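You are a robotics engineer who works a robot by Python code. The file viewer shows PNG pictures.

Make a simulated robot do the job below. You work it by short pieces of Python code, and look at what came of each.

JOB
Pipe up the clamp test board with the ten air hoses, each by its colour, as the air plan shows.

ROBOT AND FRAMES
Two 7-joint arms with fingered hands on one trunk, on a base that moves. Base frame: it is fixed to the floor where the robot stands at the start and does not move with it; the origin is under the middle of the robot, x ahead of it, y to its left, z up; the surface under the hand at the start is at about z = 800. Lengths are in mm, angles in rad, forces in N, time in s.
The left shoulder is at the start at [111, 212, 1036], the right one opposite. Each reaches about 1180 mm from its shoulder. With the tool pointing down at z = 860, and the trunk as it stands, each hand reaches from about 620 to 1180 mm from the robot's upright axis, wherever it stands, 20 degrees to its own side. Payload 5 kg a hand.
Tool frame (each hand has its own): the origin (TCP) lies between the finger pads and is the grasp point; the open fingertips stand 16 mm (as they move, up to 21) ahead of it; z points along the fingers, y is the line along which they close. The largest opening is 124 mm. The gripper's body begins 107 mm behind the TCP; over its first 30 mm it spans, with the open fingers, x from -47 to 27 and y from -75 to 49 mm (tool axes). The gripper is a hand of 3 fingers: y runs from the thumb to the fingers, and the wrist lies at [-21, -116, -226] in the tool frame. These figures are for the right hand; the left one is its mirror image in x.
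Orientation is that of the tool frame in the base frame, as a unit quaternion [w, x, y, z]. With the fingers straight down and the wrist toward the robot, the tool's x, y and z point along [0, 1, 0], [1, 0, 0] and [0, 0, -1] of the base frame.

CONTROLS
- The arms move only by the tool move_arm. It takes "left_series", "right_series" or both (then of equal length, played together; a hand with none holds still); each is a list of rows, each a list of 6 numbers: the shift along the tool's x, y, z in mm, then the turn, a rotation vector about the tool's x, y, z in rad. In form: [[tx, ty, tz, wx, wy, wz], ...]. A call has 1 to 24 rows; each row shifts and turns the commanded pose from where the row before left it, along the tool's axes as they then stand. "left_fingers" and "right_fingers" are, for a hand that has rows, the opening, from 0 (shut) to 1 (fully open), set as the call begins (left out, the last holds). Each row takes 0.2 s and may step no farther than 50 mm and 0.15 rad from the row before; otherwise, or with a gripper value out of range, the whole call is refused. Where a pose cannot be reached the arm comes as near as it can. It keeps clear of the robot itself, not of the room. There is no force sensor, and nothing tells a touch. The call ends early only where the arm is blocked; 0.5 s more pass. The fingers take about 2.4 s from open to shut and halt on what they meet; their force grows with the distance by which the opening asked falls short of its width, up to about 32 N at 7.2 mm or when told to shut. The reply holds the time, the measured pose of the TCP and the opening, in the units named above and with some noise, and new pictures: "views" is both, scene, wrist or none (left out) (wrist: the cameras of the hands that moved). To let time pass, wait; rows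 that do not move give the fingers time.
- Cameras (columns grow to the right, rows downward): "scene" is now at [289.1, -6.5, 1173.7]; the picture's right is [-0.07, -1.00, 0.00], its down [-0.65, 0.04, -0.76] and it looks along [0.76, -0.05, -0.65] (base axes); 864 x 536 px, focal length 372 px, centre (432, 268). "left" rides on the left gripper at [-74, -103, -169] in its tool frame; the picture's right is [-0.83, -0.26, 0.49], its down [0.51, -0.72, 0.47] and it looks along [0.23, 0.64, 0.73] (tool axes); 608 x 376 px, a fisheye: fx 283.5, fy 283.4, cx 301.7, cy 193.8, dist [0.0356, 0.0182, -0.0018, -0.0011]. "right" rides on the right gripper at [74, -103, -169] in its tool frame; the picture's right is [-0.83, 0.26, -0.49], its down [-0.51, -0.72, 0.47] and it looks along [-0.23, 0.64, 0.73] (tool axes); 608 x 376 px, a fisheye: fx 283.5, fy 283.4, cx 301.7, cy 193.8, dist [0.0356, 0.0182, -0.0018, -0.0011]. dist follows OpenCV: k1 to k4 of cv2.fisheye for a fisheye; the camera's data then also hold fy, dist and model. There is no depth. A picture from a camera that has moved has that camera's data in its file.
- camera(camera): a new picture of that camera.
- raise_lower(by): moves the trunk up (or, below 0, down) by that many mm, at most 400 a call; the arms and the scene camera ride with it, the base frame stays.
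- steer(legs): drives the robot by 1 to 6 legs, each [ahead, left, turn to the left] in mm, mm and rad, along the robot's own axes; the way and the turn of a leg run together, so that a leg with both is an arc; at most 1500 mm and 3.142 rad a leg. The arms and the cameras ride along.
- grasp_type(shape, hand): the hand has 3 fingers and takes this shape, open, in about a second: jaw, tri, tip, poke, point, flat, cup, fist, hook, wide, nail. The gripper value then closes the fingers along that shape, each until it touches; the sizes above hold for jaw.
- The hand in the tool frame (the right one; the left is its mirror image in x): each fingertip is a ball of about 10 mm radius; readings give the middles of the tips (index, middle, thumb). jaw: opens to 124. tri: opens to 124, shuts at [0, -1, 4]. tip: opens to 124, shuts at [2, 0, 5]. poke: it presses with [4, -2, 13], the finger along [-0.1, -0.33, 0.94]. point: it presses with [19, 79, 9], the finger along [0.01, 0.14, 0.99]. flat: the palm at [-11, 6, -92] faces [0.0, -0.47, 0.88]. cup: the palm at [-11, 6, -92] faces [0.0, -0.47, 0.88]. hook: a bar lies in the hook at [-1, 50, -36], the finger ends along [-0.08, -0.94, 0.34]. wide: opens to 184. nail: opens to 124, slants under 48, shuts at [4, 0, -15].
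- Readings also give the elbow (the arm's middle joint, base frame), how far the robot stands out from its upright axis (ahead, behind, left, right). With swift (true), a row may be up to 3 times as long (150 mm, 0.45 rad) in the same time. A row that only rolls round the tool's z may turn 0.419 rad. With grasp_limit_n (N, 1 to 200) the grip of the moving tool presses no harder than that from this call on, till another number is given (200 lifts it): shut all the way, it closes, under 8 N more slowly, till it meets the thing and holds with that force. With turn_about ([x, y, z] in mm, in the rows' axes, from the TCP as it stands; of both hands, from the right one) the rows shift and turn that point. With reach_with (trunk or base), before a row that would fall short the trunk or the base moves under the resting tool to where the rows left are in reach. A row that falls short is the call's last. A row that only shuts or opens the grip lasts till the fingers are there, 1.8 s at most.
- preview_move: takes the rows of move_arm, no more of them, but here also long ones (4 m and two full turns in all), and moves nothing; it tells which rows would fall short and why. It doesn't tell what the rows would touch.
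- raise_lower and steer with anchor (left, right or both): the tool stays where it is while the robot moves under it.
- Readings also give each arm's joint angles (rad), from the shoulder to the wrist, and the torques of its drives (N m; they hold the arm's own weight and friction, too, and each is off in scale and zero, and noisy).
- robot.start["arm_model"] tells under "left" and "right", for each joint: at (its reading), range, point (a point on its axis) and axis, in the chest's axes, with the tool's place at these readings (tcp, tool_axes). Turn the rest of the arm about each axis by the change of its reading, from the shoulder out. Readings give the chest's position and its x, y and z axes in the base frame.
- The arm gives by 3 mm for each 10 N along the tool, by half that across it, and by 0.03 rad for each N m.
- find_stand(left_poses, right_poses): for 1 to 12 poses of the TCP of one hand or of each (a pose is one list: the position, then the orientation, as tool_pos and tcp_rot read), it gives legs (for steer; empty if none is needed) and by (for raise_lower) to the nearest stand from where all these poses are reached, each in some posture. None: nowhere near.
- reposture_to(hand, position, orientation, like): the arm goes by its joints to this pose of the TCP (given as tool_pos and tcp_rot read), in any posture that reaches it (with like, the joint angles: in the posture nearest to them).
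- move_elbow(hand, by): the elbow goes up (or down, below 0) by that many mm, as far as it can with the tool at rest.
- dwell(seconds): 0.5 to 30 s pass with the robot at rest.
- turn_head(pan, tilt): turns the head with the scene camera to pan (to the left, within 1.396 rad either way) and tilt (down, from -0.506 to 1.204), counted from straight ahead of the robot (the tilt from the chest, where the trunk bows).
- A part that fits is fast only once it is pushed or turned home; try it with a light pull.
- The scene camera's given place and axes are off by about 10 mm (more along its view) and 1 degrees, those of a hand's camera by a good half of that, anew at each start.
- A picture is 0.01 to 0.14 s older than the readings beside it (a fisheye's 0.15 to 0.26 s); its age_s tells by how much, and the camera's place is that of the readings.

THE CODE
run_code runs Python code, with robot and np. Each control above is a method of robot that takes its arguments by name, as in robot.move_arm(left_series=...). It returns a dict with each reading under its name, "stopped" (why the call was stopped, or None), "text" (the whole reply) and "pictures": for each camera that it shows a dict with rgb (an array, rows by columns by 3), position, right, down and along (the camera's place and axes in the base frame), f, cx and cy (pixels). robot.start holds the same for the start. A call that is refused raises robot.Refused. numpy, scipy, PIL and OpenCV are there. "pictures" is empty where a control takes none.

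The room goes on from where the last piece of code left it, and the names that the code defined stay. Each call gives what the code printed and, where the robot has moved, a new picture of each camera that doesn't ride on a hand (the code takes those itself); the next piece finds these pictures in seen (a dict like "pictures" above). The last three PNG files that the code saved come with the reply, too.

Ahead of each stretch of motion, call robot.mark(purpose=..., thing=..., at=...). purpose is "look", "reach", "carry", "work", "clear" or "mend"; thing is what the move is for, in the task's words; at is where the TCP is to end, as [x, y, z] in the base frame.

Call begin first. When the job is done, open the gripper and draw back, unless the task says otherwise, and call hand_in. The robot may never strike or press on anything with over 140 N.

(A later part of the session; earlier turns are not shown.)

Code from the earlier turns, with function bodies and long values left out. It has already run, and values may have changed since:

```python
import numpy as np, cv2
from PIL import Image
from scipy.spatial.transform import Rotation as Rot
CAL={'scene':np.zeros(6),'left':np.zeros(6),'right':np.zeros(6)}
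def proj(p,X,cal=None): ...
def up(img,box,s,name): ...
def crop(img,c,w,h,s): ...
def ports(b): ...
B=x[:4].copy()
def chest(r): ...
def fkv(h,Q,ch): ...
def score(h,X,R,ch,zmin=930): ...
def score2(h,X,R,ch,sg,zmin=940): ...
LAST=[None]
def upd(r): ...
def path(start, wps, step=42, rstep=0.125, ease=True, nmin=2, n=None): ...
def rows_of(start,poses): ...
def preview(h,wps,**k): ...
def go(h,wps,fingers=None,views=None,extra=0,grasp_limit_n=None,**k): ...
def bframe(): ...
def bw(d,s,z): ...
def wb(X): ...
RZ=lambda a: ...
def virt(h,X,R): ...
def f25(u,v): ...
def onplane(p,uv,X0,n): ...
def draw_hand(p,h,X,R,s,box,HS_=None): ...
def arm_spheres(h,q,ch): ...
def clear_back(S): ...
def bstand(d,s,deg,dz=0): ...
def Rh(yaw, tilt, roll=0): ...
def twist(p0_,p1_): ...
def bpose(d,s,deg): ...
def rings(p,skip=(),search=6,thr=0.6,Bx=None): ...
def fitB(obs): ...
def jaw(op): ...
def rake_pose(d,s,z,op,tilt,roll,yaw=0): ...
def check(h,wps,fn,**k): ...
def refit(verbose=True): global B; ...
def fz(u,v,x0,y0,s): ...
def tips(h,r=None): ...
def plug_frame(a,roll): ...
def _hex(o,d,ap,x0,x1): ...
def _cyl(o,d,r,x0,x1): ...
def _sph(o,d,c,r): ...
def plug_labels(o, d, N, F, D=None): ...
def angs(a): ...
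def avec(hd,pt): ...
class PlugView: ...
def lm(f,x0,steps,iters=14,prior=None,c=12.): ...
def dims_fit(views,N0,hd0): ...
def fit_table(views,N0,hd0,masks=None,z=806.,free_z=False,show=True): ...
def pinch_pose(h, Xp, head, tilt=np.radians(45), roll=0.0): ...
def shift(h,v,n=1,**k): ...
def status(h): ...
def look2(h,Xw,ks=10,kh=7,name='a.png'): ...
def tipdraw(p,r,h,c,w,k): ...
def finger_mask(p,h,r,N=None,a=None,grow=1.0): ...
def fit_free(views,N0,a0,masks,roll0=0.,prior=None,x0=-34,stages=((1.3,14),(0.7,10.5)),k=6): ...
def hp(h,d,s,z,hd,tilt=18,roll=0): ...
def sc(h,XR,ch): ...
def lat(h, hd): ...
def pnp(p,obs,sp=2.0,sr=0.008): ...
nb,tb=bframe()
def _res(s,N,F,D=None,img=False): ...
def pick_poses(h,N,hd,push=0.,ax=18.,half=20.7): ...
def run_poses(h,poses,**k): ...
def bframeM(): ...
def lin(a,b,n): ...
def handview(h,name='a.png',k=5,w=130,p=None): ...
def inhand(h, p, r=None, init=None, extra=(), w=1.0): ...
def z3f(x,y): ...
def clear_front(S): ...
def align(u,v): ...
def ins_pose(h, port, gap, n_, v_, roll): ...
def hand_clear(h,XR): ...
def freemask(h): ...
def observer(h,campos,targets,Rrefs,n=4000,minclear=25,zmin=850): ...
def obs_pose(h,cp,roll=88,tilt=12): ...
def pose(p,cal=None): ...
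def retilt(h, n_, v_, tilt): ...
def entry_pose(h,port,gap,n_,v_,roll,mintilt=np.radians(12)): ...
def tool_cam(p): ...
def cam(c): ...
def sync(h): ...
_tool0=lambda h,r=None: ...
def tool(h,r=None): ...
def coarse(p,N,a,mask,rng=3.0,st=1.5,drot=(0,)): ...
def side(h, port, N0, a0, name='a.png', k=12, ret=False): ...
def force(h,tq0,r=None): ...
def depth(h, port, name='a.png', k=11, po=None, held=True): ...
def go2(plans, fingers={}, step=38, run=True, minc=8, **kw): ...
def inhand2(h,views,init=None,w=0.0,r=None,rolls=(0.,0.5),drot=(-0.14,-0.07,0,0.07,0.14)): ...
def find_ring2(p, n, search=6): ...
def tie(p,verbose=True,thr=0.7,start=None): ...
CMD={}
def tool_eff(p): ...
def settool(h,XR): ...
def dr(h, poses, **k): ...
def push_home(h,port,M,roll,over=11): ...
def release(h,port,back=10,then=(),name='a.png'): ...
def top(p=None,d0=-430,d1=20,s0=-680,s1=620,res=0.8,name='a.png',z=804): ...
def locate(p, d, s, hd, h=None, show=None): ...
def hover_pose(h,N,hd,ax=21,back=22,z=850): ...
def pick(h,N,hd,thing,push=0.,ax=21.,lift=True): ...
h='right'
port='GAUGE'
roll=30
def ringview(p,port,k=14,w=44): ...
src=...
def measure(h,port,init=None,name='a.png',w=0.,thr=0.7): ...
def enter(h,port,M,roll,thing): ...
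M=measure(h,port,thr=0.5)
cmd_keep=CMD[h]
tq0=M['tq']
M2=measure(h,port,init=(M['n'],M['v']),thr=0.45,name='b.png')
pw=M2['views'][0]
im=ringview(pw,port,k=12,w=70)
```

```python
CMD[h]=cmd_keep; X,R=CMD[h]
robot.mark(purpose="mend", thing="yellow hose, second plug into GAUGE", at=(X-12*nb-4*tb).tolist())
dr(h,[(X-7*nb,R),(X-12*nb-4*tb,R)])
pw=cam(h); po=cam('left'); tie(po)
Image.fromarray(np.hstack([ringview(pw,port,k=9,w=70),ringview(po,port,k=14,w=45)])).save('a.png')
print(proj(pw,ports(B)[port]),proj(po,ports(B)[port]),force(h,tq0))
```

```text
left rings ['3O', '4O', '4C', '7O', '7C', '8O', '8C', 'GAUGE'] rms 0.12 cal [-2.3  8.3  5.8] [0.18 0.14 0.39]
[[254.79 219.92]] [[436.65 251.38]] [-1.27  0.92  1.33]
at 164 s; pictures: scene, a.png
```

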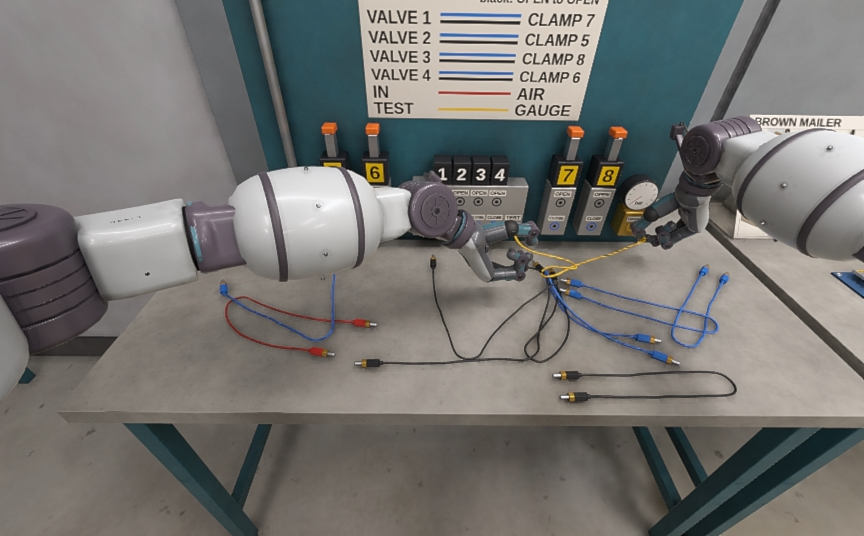

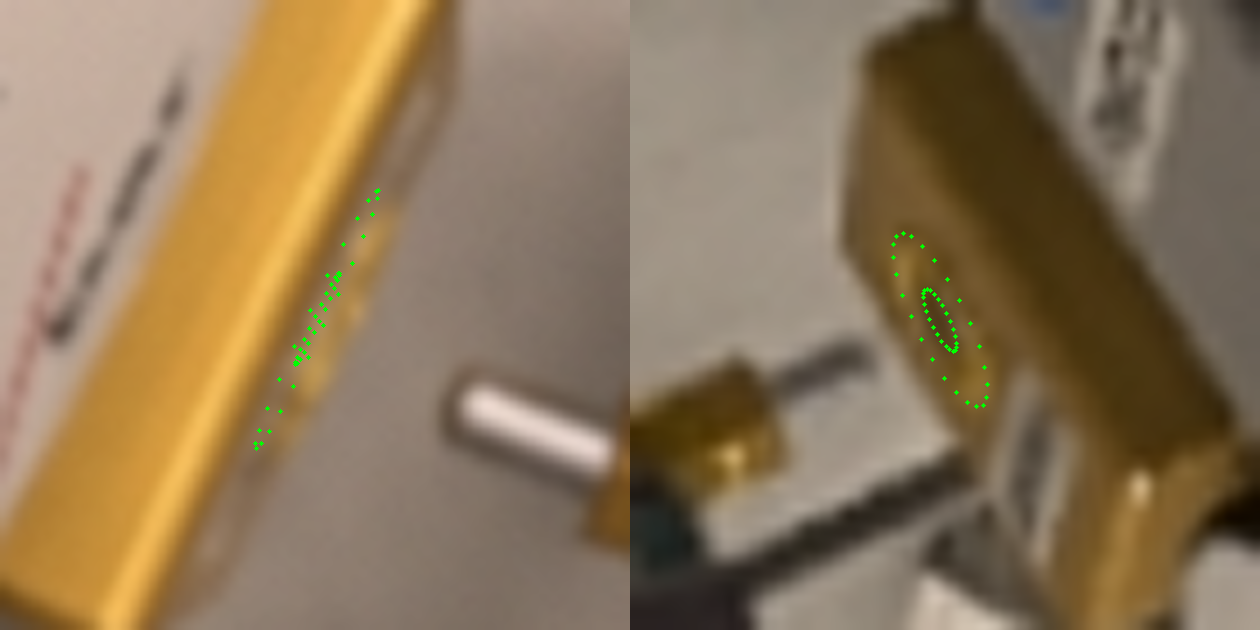

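```python
c=proj(pw,ports(B)[port])[0]; u0,v0=np.round(c).astype(int)-35
uv=np.array([335,335])/9-.5+[u0,v0]
cc,e=pnp(pw,[(pw,port,uv,1.)],sp=2.5,sr=0.009); pw['cal']=cc; print(cc-CAL['right'],e)
cmd_keep=CMD[h]; CMD[h]=tool_eff(pw); settool(h,CMD[h]); print('eff-cmd',(bframeM()@(CMD[h][0]-cmd_keep[0])).round(1))
n_,v_,ims=inhand2(h,[pw,po]); X,R=tool(h); print(bframeM()@(X+R@(n_+14*v_)-ports(B)[port]))
Image.fromarray(np.hstack(ims)).save('a.png')
M3=dict(n=n_,v=v_,tq=list(LAST[0][h+'_joint torques']))
```

```text
[-0.88 -0.84 -0.06  0.   -0.    0.  ] [[-0. -0.]]
eff-cmd [-0.6  2.3  2.9]
in hand: nut [21.4  0.4 -3.1] axis [0.98 0.01 0.19] seat [ 4.5  0.1 -6.4] roll 50 cost 1.91 | yaw 1.2 pitch 2.4 | one-view tip off [-0.   0.1 -0.3]
[-9.34 -0.39 -0.28]
at 164 s; pictures: a.png
```

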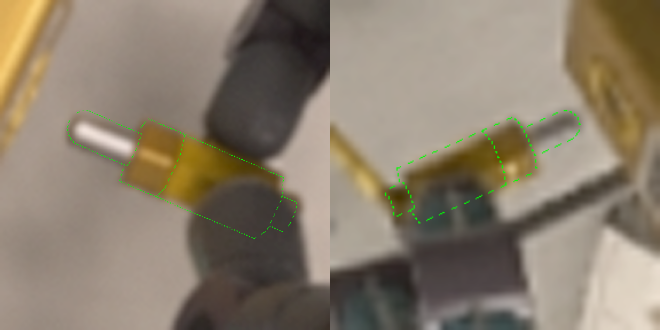

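```python
M=M3; M['thing']='yellow hose, second plug'
X,R=CMD[h]; T=(X+14.5*nb+0.4*tb+np.array([0,0,0.3]),R)
robot.mark(purpose="work", thing="yellow hose, second plug into GAUGE", at=T[0].tolist())
dr(h,lin((X+0.4*tb+np.array([0,0,0.3]),R),T,4)); print(force(h,M['tq'])); depth(h,port);
```

```text
[ 3.8  -0.15 -0.6 ]
  depth: nut 12.0 mm before the face, pitch -3, cost 2.08
at 166 s; pictures: scene, a.png
```

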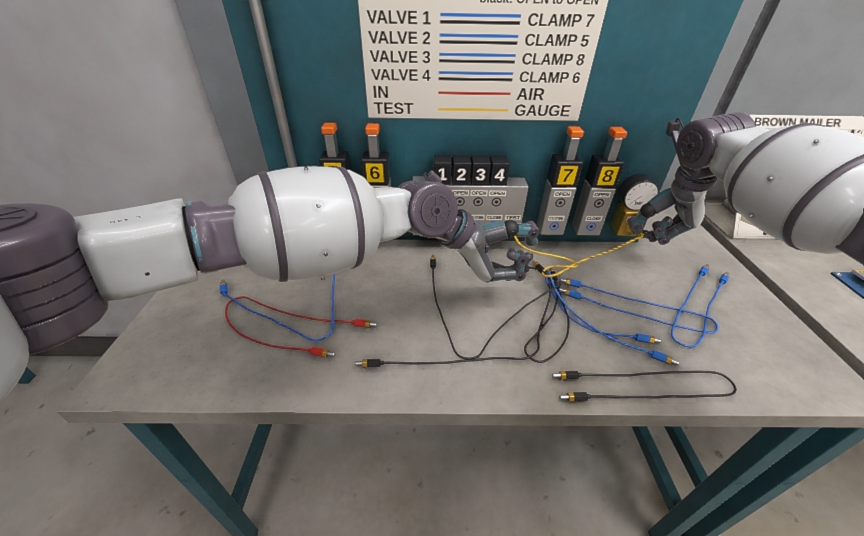

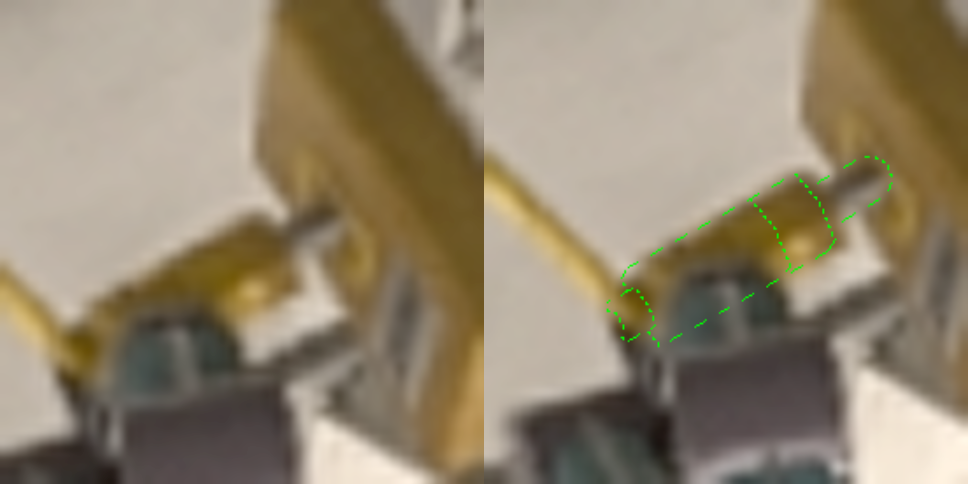

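```python
pw=cam(h); pw['cal']=cc; Image.fromarray(ringview(pw,port,k=9,w=80)).save('a.png')
```

```text
at 166 s; pictures: a.png
```

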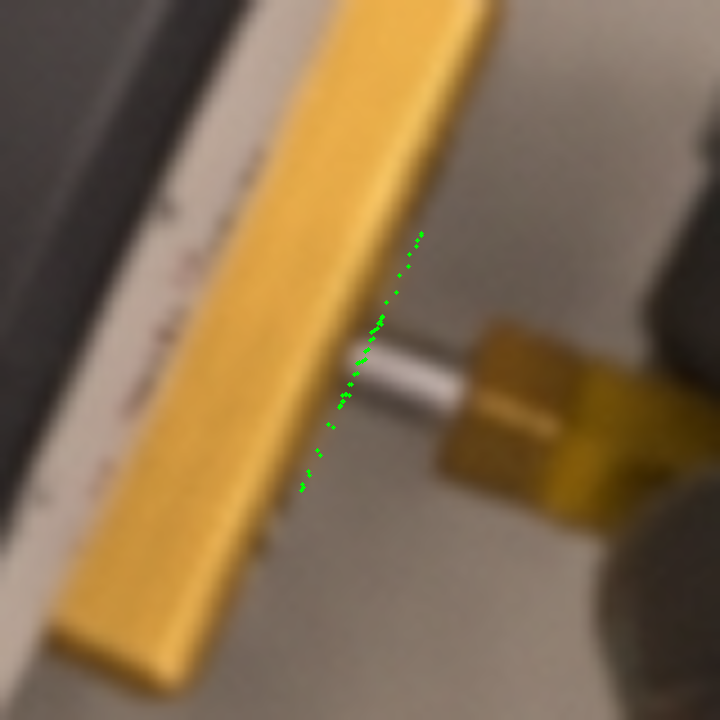

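```python
F=push_home(h,port,M,roll); depth(h,port);
```

```text
pushed: F [20.5 -4.7  3.2] tips [5.0, 12.1, -11.7] [-3.1, -14.2, -16.5]
  depth: nut 6.5 mm before the face, pitch -3, cost 1.83
at 168 s; pictures: scene, a.png
```

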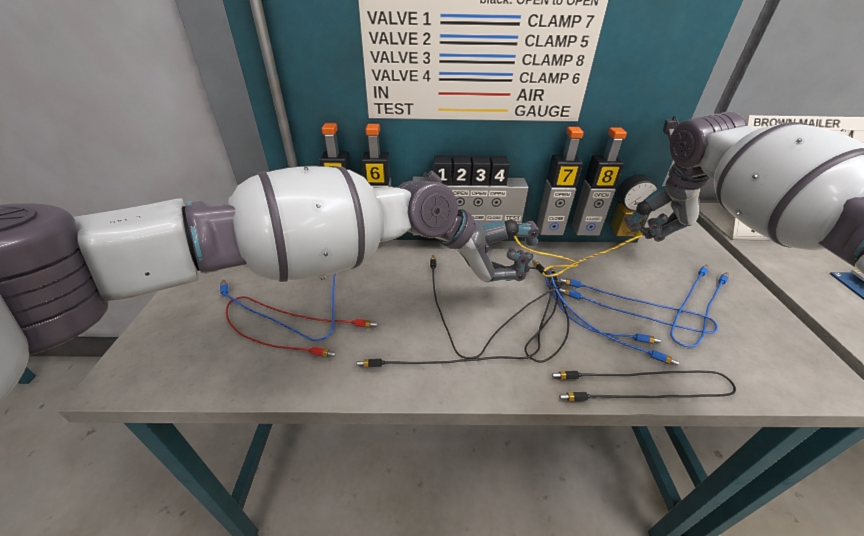

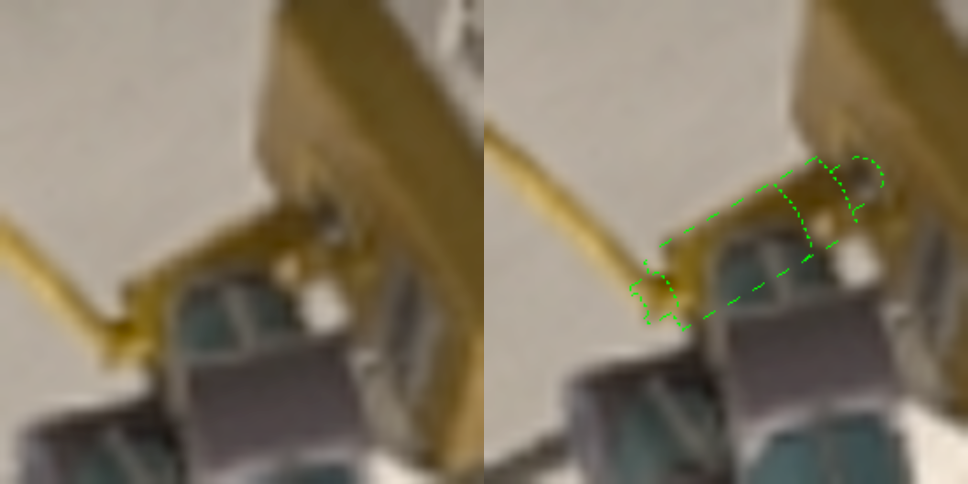

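```python
pw=cam(h); pw['cal']=cc; i1=ringview(pw,port,k=6,w=120)
ps=cam('scene'); i2=ringview(ps,port,k=12,w=60)
Image.fromarray(np.hstack([i1,i2])).save('a.png')
print(force(h,M['tq']), (bframeM()@(LAST[0][h+'_tool_pos']-CMD[h][0])).round(1), LAST[0][h+'_opening'])
r=LAST[0]; print(clear_front(arm_spheres(h,np.array(r[h+'_joint angles']),chest(r))))
```

```text
[20.49 -4.72  3.19] [-5.5 -0.8  0.3] 1.3
(np.float64(15.391112484969682), np.float64(0.5067806178765935), np.float64(59.407478096356954))
at 168 s; pictures: a.png
```

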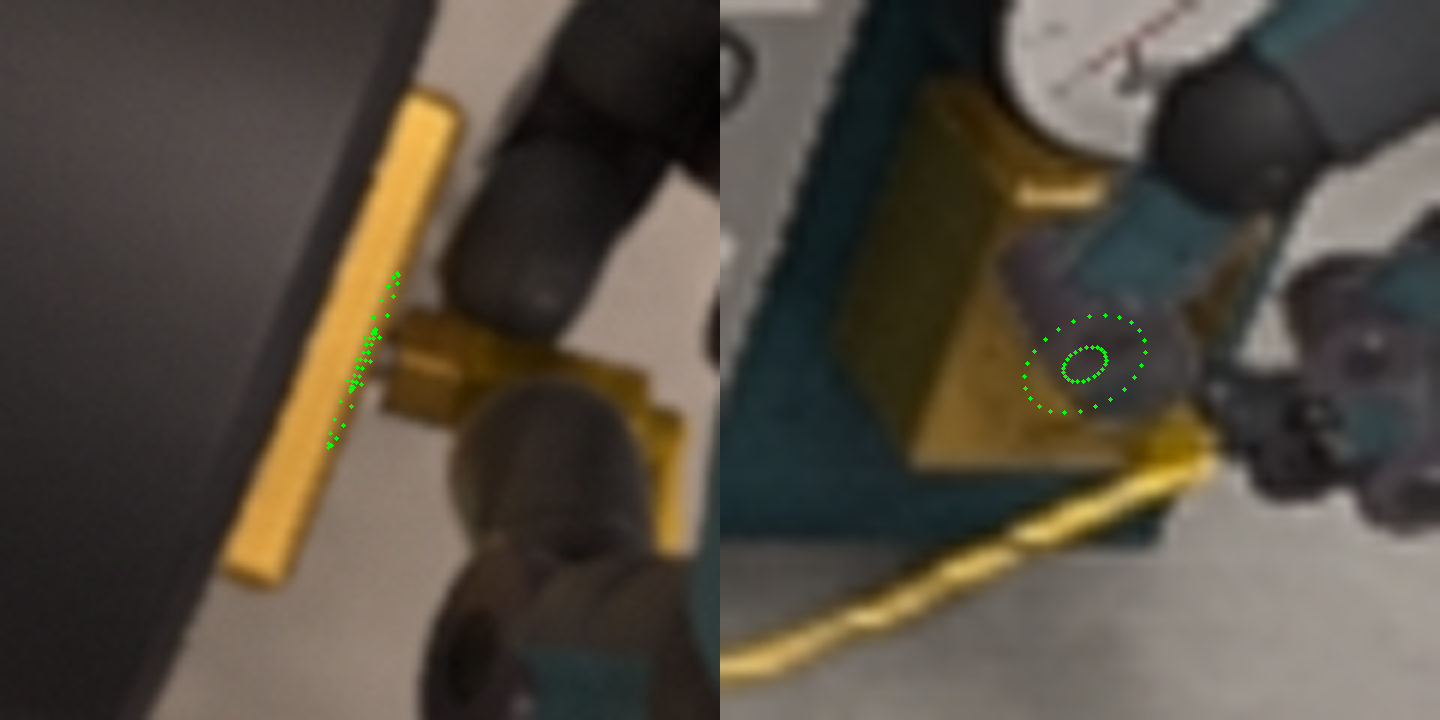

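```python
po=cam('left'); tie(po); c=proj(po,bw(-20,-378,930))[0]
Image.fromarray(np.clip((crop(po['rgb'],c,150,150,6)/255.)**0.75*255,0,255).astype(np.uint8)).save('a.png')
S=arm_spheres(h,np.array(r[h+'_joint angles']),chest(r))
for i,s_ in enumerate(S):
    c=clear_front(s_[None])[1]
    if c<12: print(i,wb(s_[:3]).round(),s_[3],round(c,1))
```

```text
left rings ['3O', '4O', '4C', '7O', '7C', '8O', '8C'] rms 0.02 cal [-2.8  6.5  6.5] [0.07 0.1  0.35]
0 [ -17. -371.  890.] 11.0 3.4
1 [ -19. -359.  901.] 11.0 4.7
2 [ -21. -347.  912.] 14.0 4.0
3 [ -26. -353.  929.] 12.0 10.6
7 [ -14. -395.  875.] 10.0 0.5
8 [ -15. -421.  871.] 12.0 2.5
at 168 s; pictures: a.png
```

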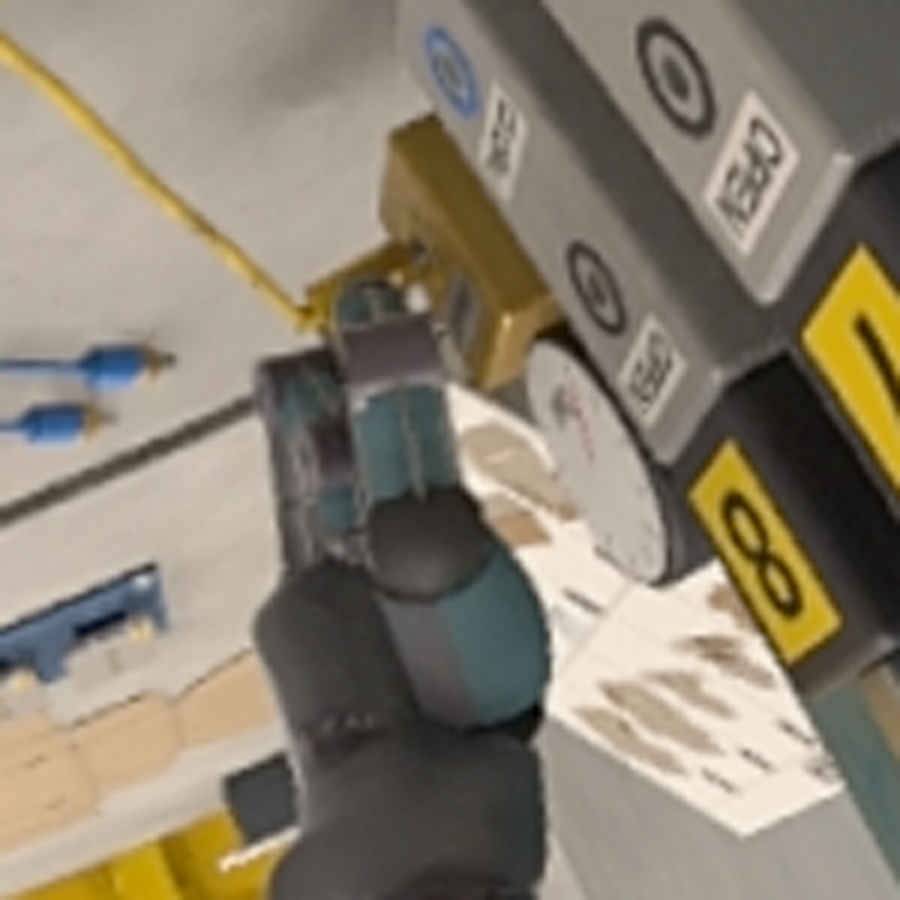

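```python
X,R=CMD[h]; Z=np.array([0,0,1.])
robot.mark(purpose="work", thing="yellow hose, second plug into GAUGE", at=(X+3.5*tb-1.5*Z).tolist())
dr(h,[(X+2*tb-1*Z,R),(X+3.5*tb-1.5*Z+1*nb,R),(X+3.5*tb-1.5*Z+2*nb,R)]); print(force(h,M['tq']),LAST[0][h+'_fingertips'])
d,i2=depth(h,port,None)
pw=cam(h); pw['cal']=cc; i1=ringview(pw,port,k=4,w=121)
Image.fromarray(np.hstack([i1,i2])).save('a.png')
```

```text
[11.69  1.69  0.86] [[5.6, 11.7, -13.7], [-12.7, -2.5, -70.8], [-2.1, -14.4, -16.9]]
  depth: nut 5.5 mm before the face, pitch 0, cost 1.77
at 169 s; pictures: scene, a.png
```

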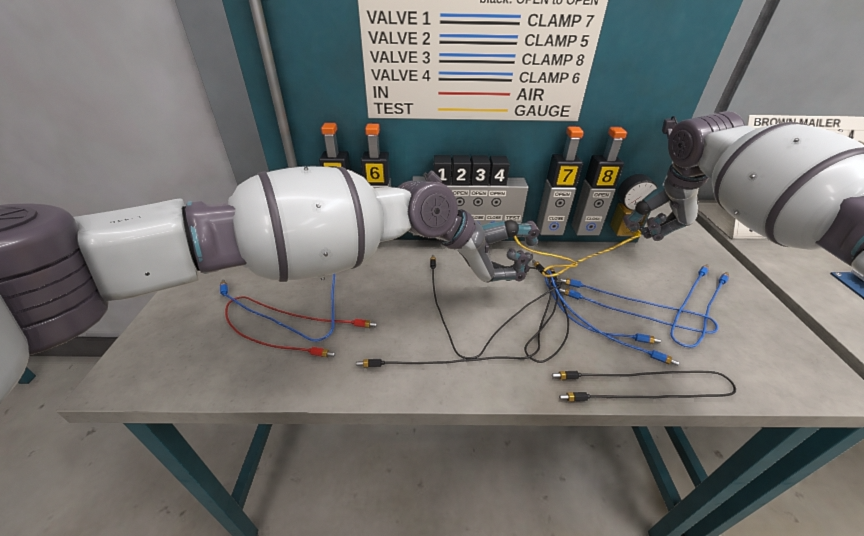

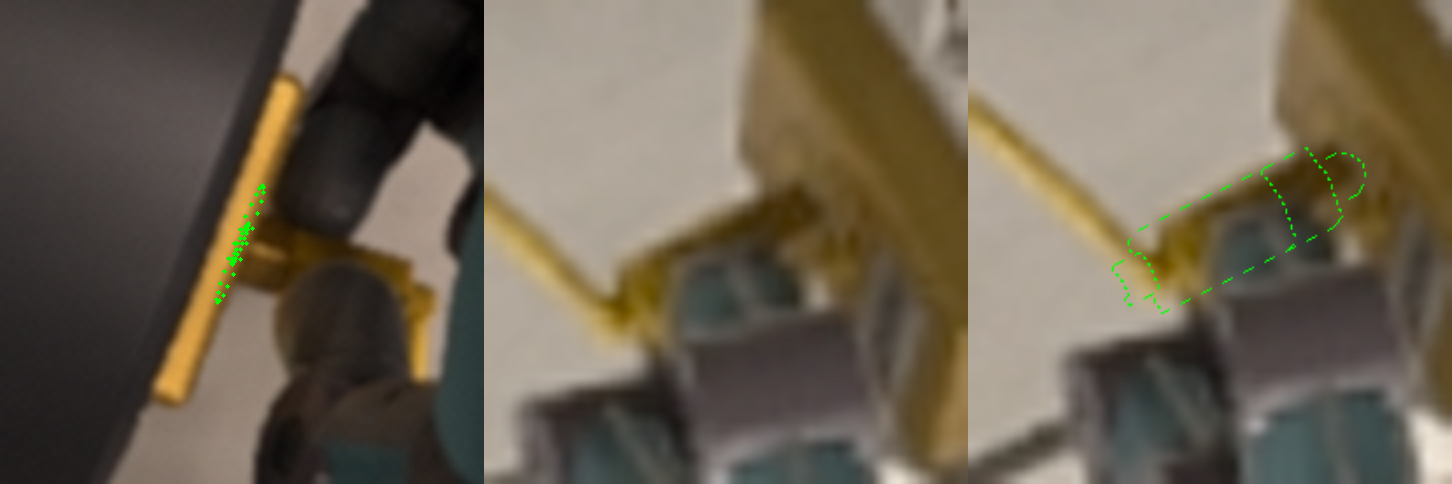

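```python
X,R=CMD[h]
dr(h,[(X+3.5*nb,R)]); print(force(h,M['tq']),LAST[0][h+'_fingertips'])
release(h,port,back=9)
```

```text
[19.71  1.24  3.78] [[5.6, 11.7, -13.7], [-12.7, -2.5, -70.8], [-2.1, -14.4, -16.9]]
unloaded F [-1.2  4.1  0. ] opened 21.3
  depth: nut -0.5 mm before the face, pitch 0, cost 1.65
  depth: nut 1.0 mm before the face, pitch -3, cost 1.67
at 173 s; pictures: scene, a.png
```

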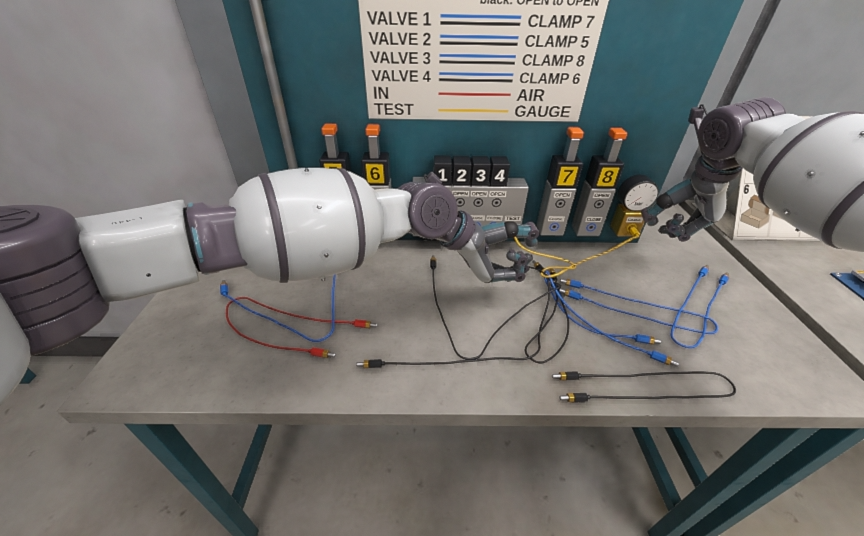

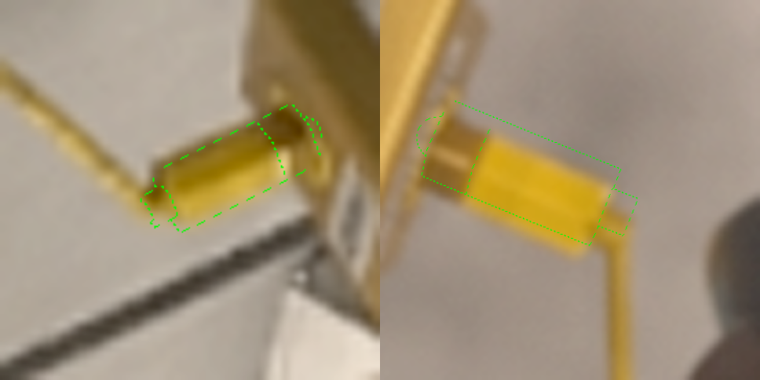

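```python
pl=cam('left'); tie(pl); pr=cam('right'); tie(pr,thr=0.5); ps=cam('scene')
up((255*(pl['rgb']/255.)**0.7).astype(np.uint8),(255,75,435,255),6,'a.png')
Image.fromarray(cv2.resize(pr['rgb'],None,fx=1.8,fy=1.8,interpolation=cv2.INTER_CUBIC)).save('b.png')
top(ps,-430,20,-620,220,0.6,name='c.png');
```

```text
left rings ['3O', '4O', '4C', '7O', '7C', '8O', '8C'] rms 0.03 cal [-4.1  8.8  5.9] [0.17 0.15 0.45]
right no rings
at 173 s; pictures: a.png, b.png, c.png
```

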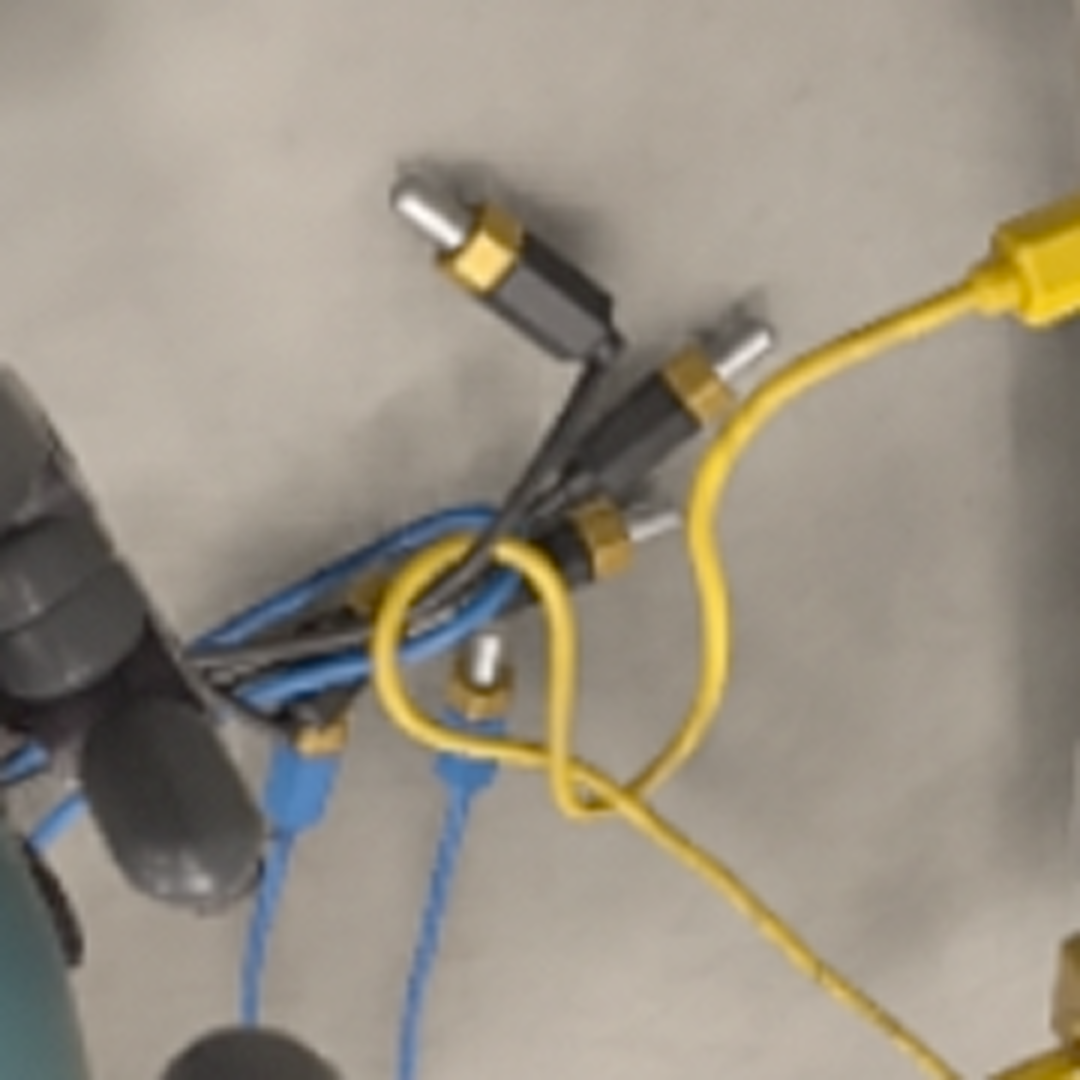

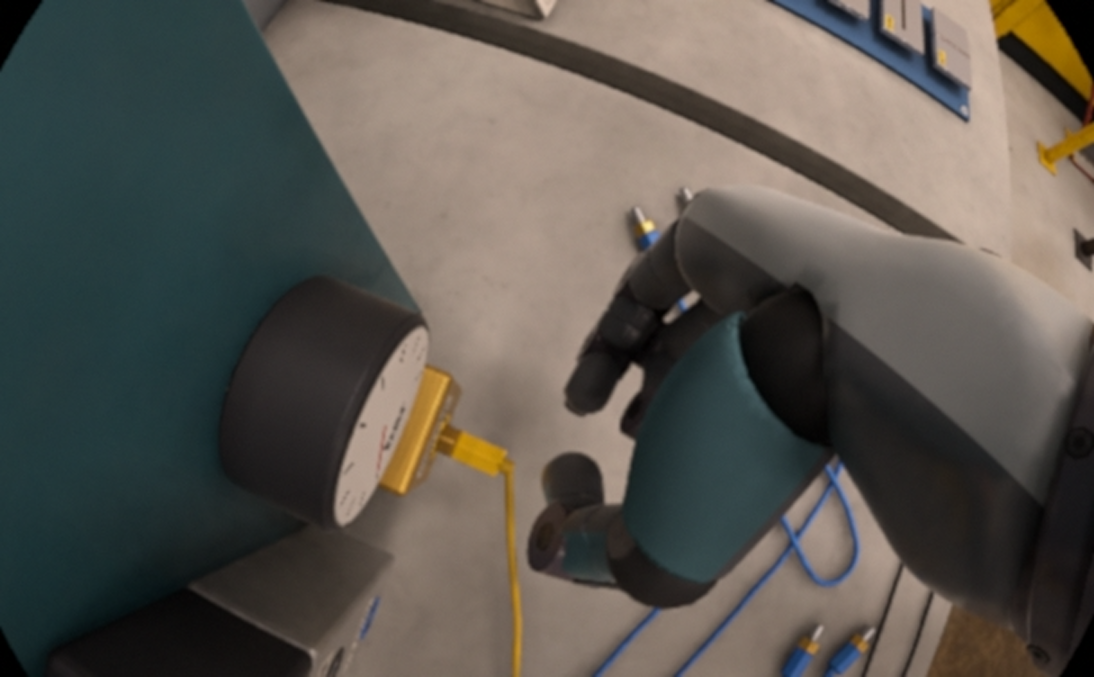

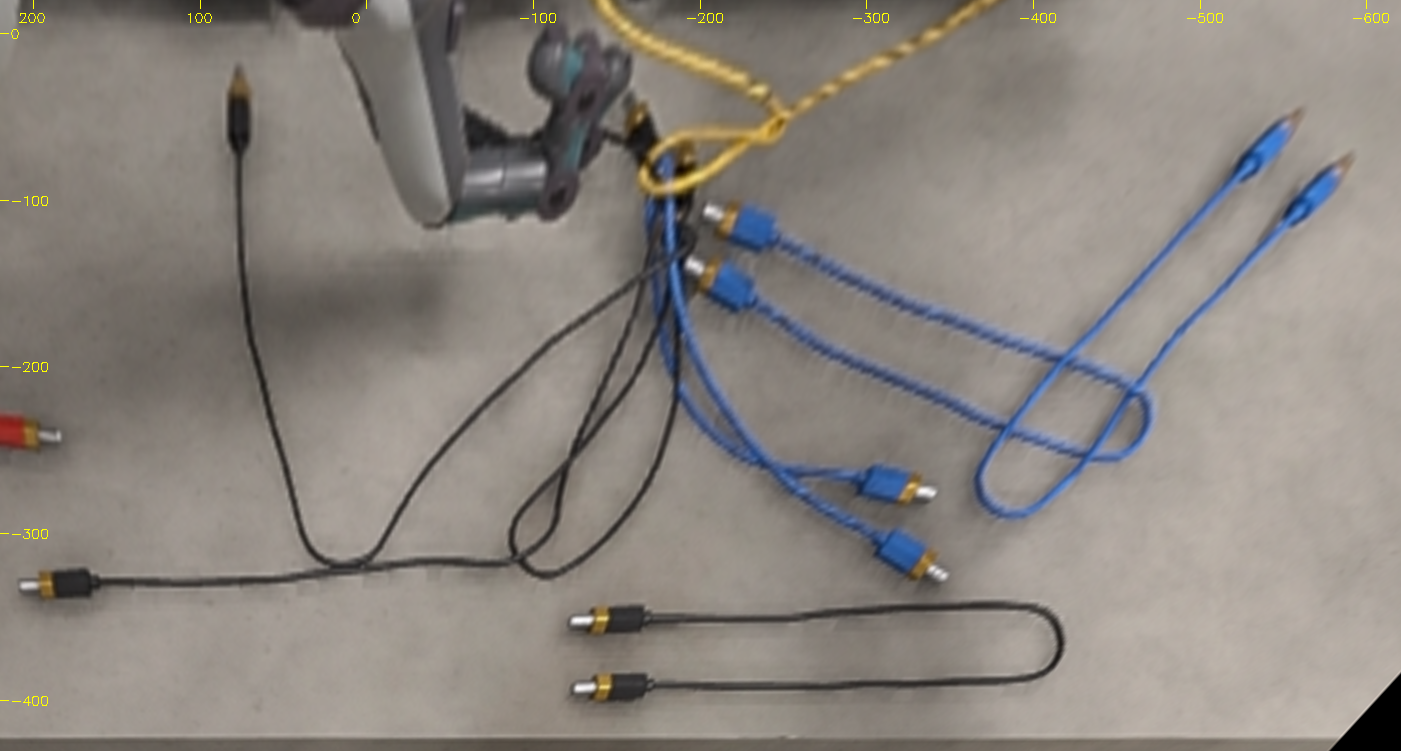

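```python
NB2,hB2=locate(ps,-331,197,90,show='a.png')
ch=chest(LAST[0])
for s_ in (190,350,500,600):
    print(s_,[ (hd_,round(sc('left',hp('left',-350,s_,812,hd_,0,0),ch),2)) for hd_ in (-120,-100,-90,-70)], [ (hd_,round(sc('right',hp('right',-350,s_,812,hd_,18,0),ch),2)) for hd_ in (45,70,90)])
up(ps['rgb'],(440,290,600,385),7,'b.png')
```

```text
plug at [-331.8  195.4  806. ] heading 91.4 cost 0.83
190 [(-120, np.float64(0.31)), (-100, np.float64(0.28)), (-90, np.float64(0.28)), (-70, np.float64(0.32))] [(45, np.float64(0.16)), (70, np.float64(0.44)), (90, np.float64(0.42))]
350 [(-120, np.float64(0.35)), (-100, np.float64(0.28)), (-90, np.float64(0.26)), (-70, np.float64(0.26))] [(45, np.float64(0.16)), (70, np.float64(0.38)), (90, np.float64(0.56))]
500 [(-120, np.float64(0.5)), (-100, np.float64(0.4)), (-90, np.float64(0.37)), (-70, np.float64(0.34))] [(45, -1), (70, np.float64(0.15)), (90, np.float64(0.25))]
600 [(-120, np.float64(0.65)), (-100, np.float64(0.54)), (-90, np.float64(0.5)), (-70, np.float64(0.44))] [(45, -1), (70, -1), (90, np.float64(0.03))]
at 173 s; pictures: a.png, b.png
```

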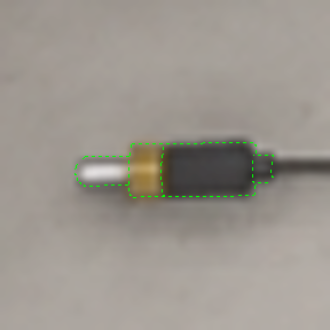

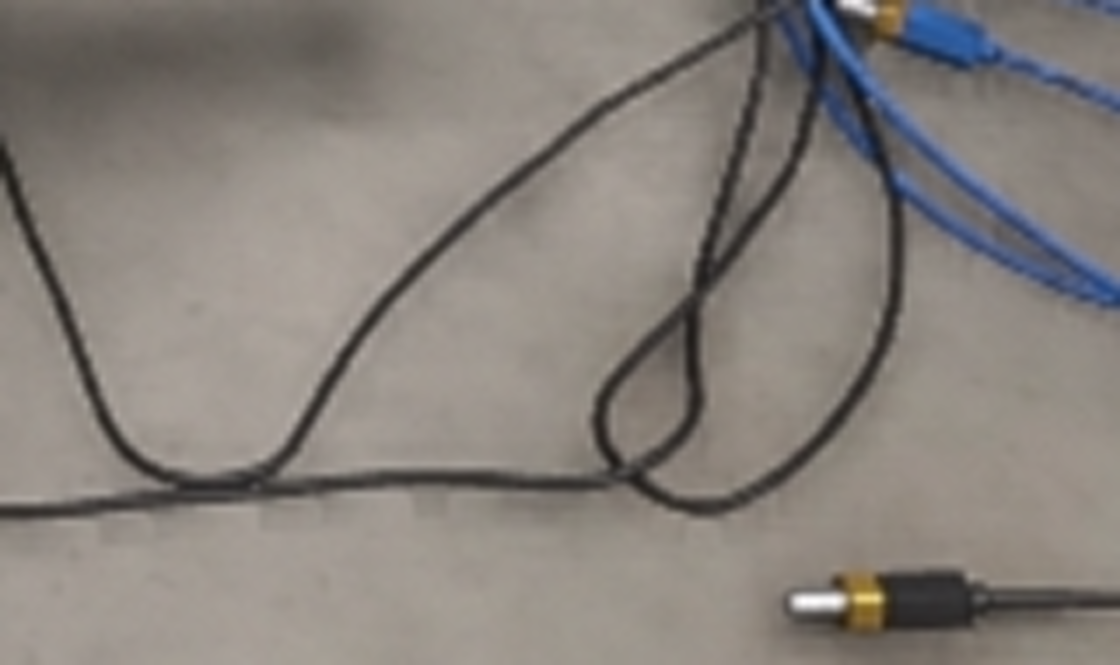

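```python
h='left'
def flat_pose(h,N,hd,z,ax=19.,back=0.):
    # upright pinch from the hose side (camera behind the plug)
    G=np.array([N[0],N[1],z])-(ax-back)*avec(hd,0); return pinch_pose(h,G,hd-np.pi,0.)
Hv=flat_pose(h,NB2,hB2,850,back=22)
robot.mark(purpose="reach", thing="black hose threaded through the yellow one, free plug", at=flat_pose(h,NB2,hB2,810.3)[0].tolist())
r=go2({'left':[hp(h,-250,70,925,-45,6,-40),Hv]},fingers={'left':0.17})
if r:
    p=cam(h); CMD[h]=tool(h); N,hd=locate(p,*wb(NB2)[:2],91.4,h=h,show='a.png')
```

```text
left rows 20 clear board/parts/bench [146. 105.  39.]
between arms 270
left err [-0.1  1.9  2.9] q [ 2.37  0.73 -2.17  2.22  0.72 -1.26  1.9 ] open 20.1
plug at [-331.9  197.6  806. ] heading 93.4 cost 0.62
at 177 s; pictures: scene, a.png
```

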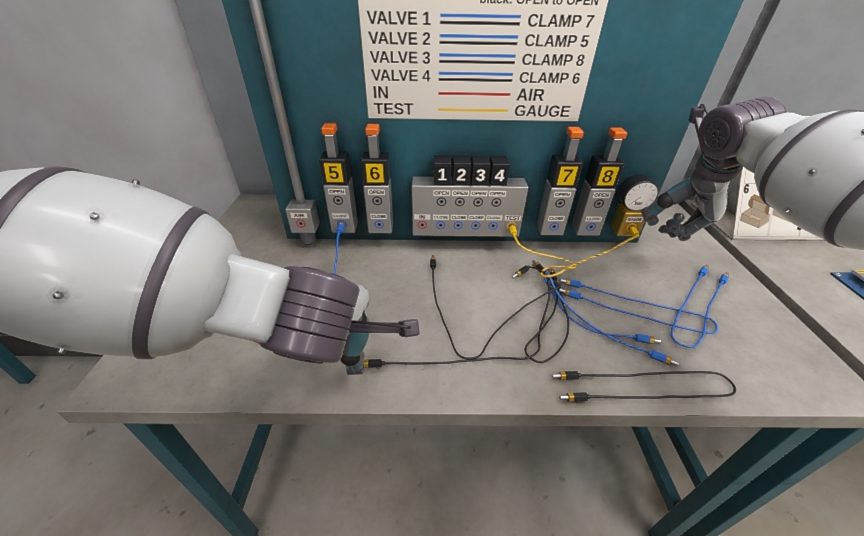

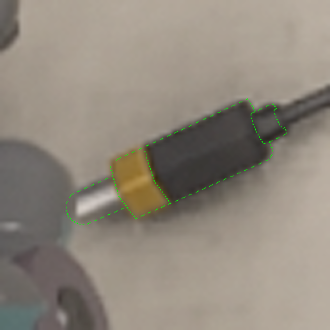

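```python
thing="black hose threaded through the yellow one"
P=[flat_pose(h,N,hB2,z) for z in (828,817,810.3)]
dr(h,lin(CMD[h],P[0],2)+P[1:])
r=dr(h,[CMD[h]],left_fingers=0.0,grasp_limit_n=5); print(r['left_opening'],r['left_fingertips'])
X,R=CMD[h]; Z=np.array([0,0,1.])
robot.mark(purpose="carry", thing=thing, at=bw(-375,560,800).tolist())
r=dr(h,lin((X,R),(X+24*Z,R),3)); print(r['left_opening']); tq0=list(r['left_joint torques'])
if r['left_opening']>2.5:
    X,R=CMD[h]; r=dr(h,path((X,R),[(X+130*tb-30*nb+12*Z,R)],step=24),grasp_limit_n=12); print(r['left_opening'])
ps=cam('scene'); up(ps['rgb'],(420,200,700,390),4.5,'a.png')
```

```text
10.2 [[-6.3, 14.4, -14.1], [13.4, -4.2, -56.9], [-3.0, -17.9, -16.9]]
7.0
4.7
at 183 s; pictures: scene, a.png
```

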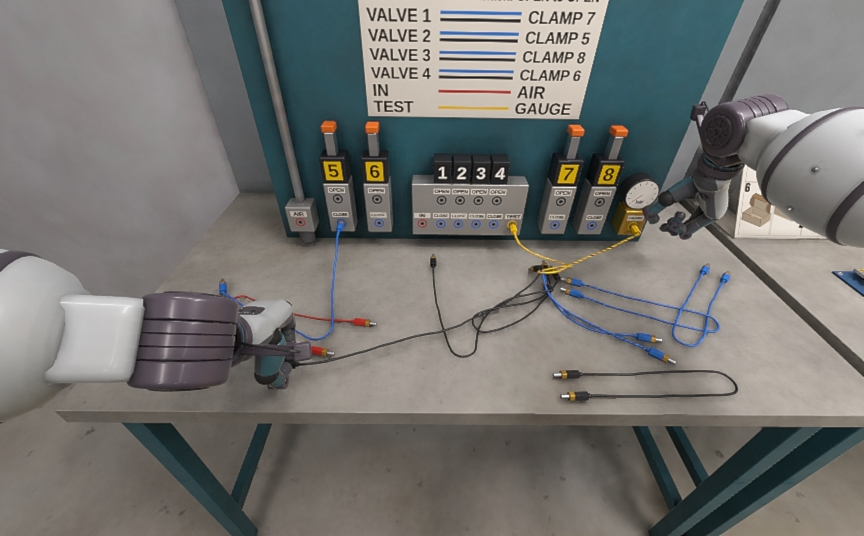

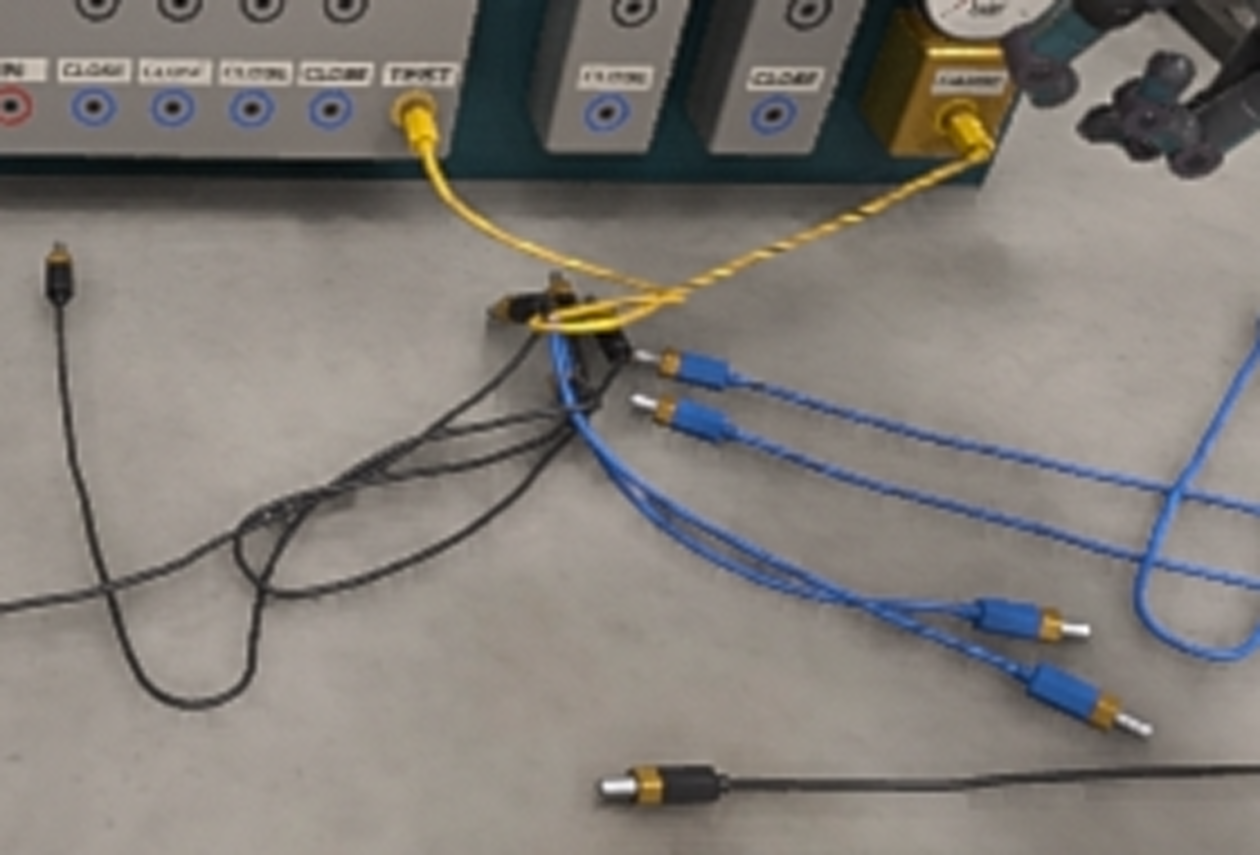

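```python
X,R=CMD[h]; r=dr(h,path((X,R),[(X+70*tb-8*nb,R)],step=20)); print(r['left_opening'],r['left_fingertips'],force(h,tq0))
ps=cam('scene'); up(ps['rgb'],(420,200,700,390),4.5,'a.png')
```

```text
4.7 [[-5.2, 10.9, -13.6], [13.9, -2.3, -71.4], [-4.6, -15.7, -16.7]] [ 0.39  1.04 -4.04]
at 187 s; pictures: scene, a.png
```

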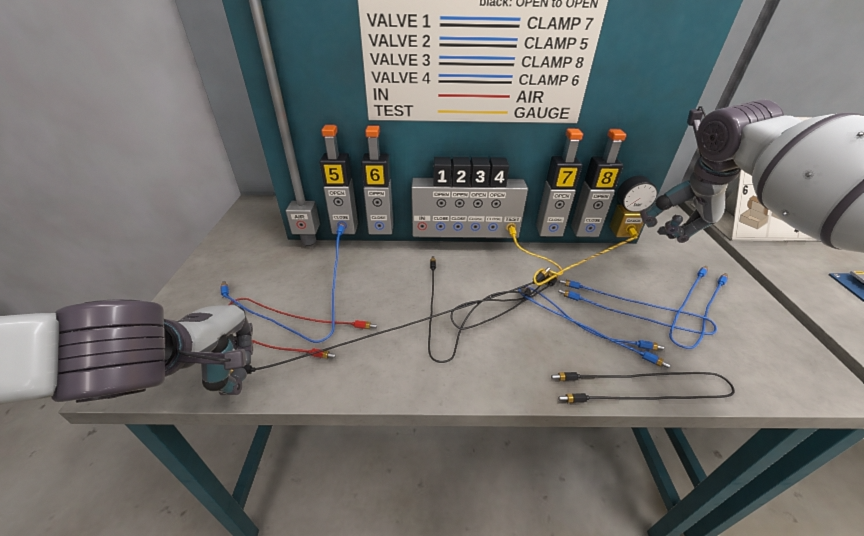

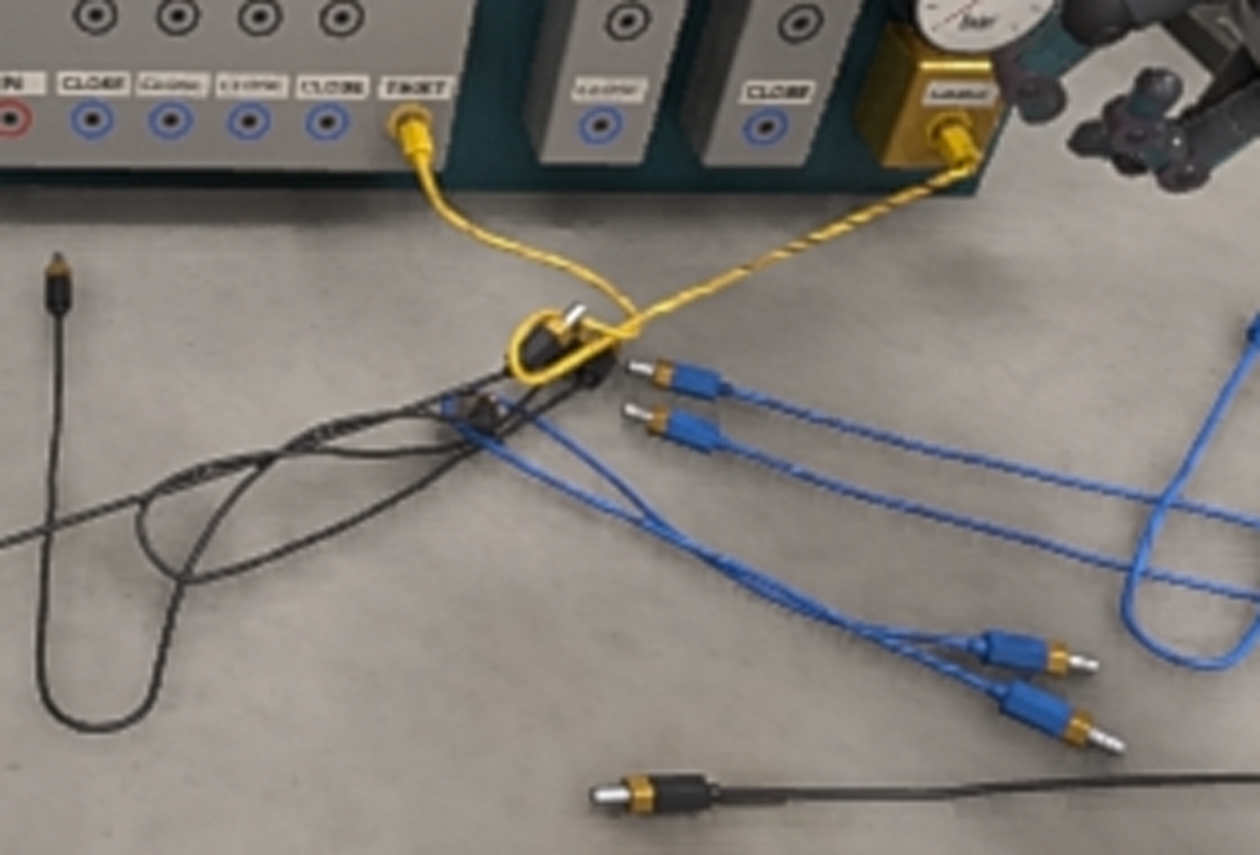

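```python
tq0=list(LAST[0]['left_joint torques'])
X,R=CMD[h]; r=dr(h,lin((X,R),(X+32*tb-10*nb,R),3)); print(r['left_opening'],r['left_fingertips'],force(h,tq0))
ps=cam('scene'); up(ps['rgb'],(420,200,700,390),4.5,'a.png')
```

```text
4.6 [[-5.2, 10.9, -13.6], [13.9, -2.3, -71.4], [-4.6, -15.7, -16.7]] [ 2.66 -3.92 -2.16]
at 189 s; pictures: scene, a.png
```

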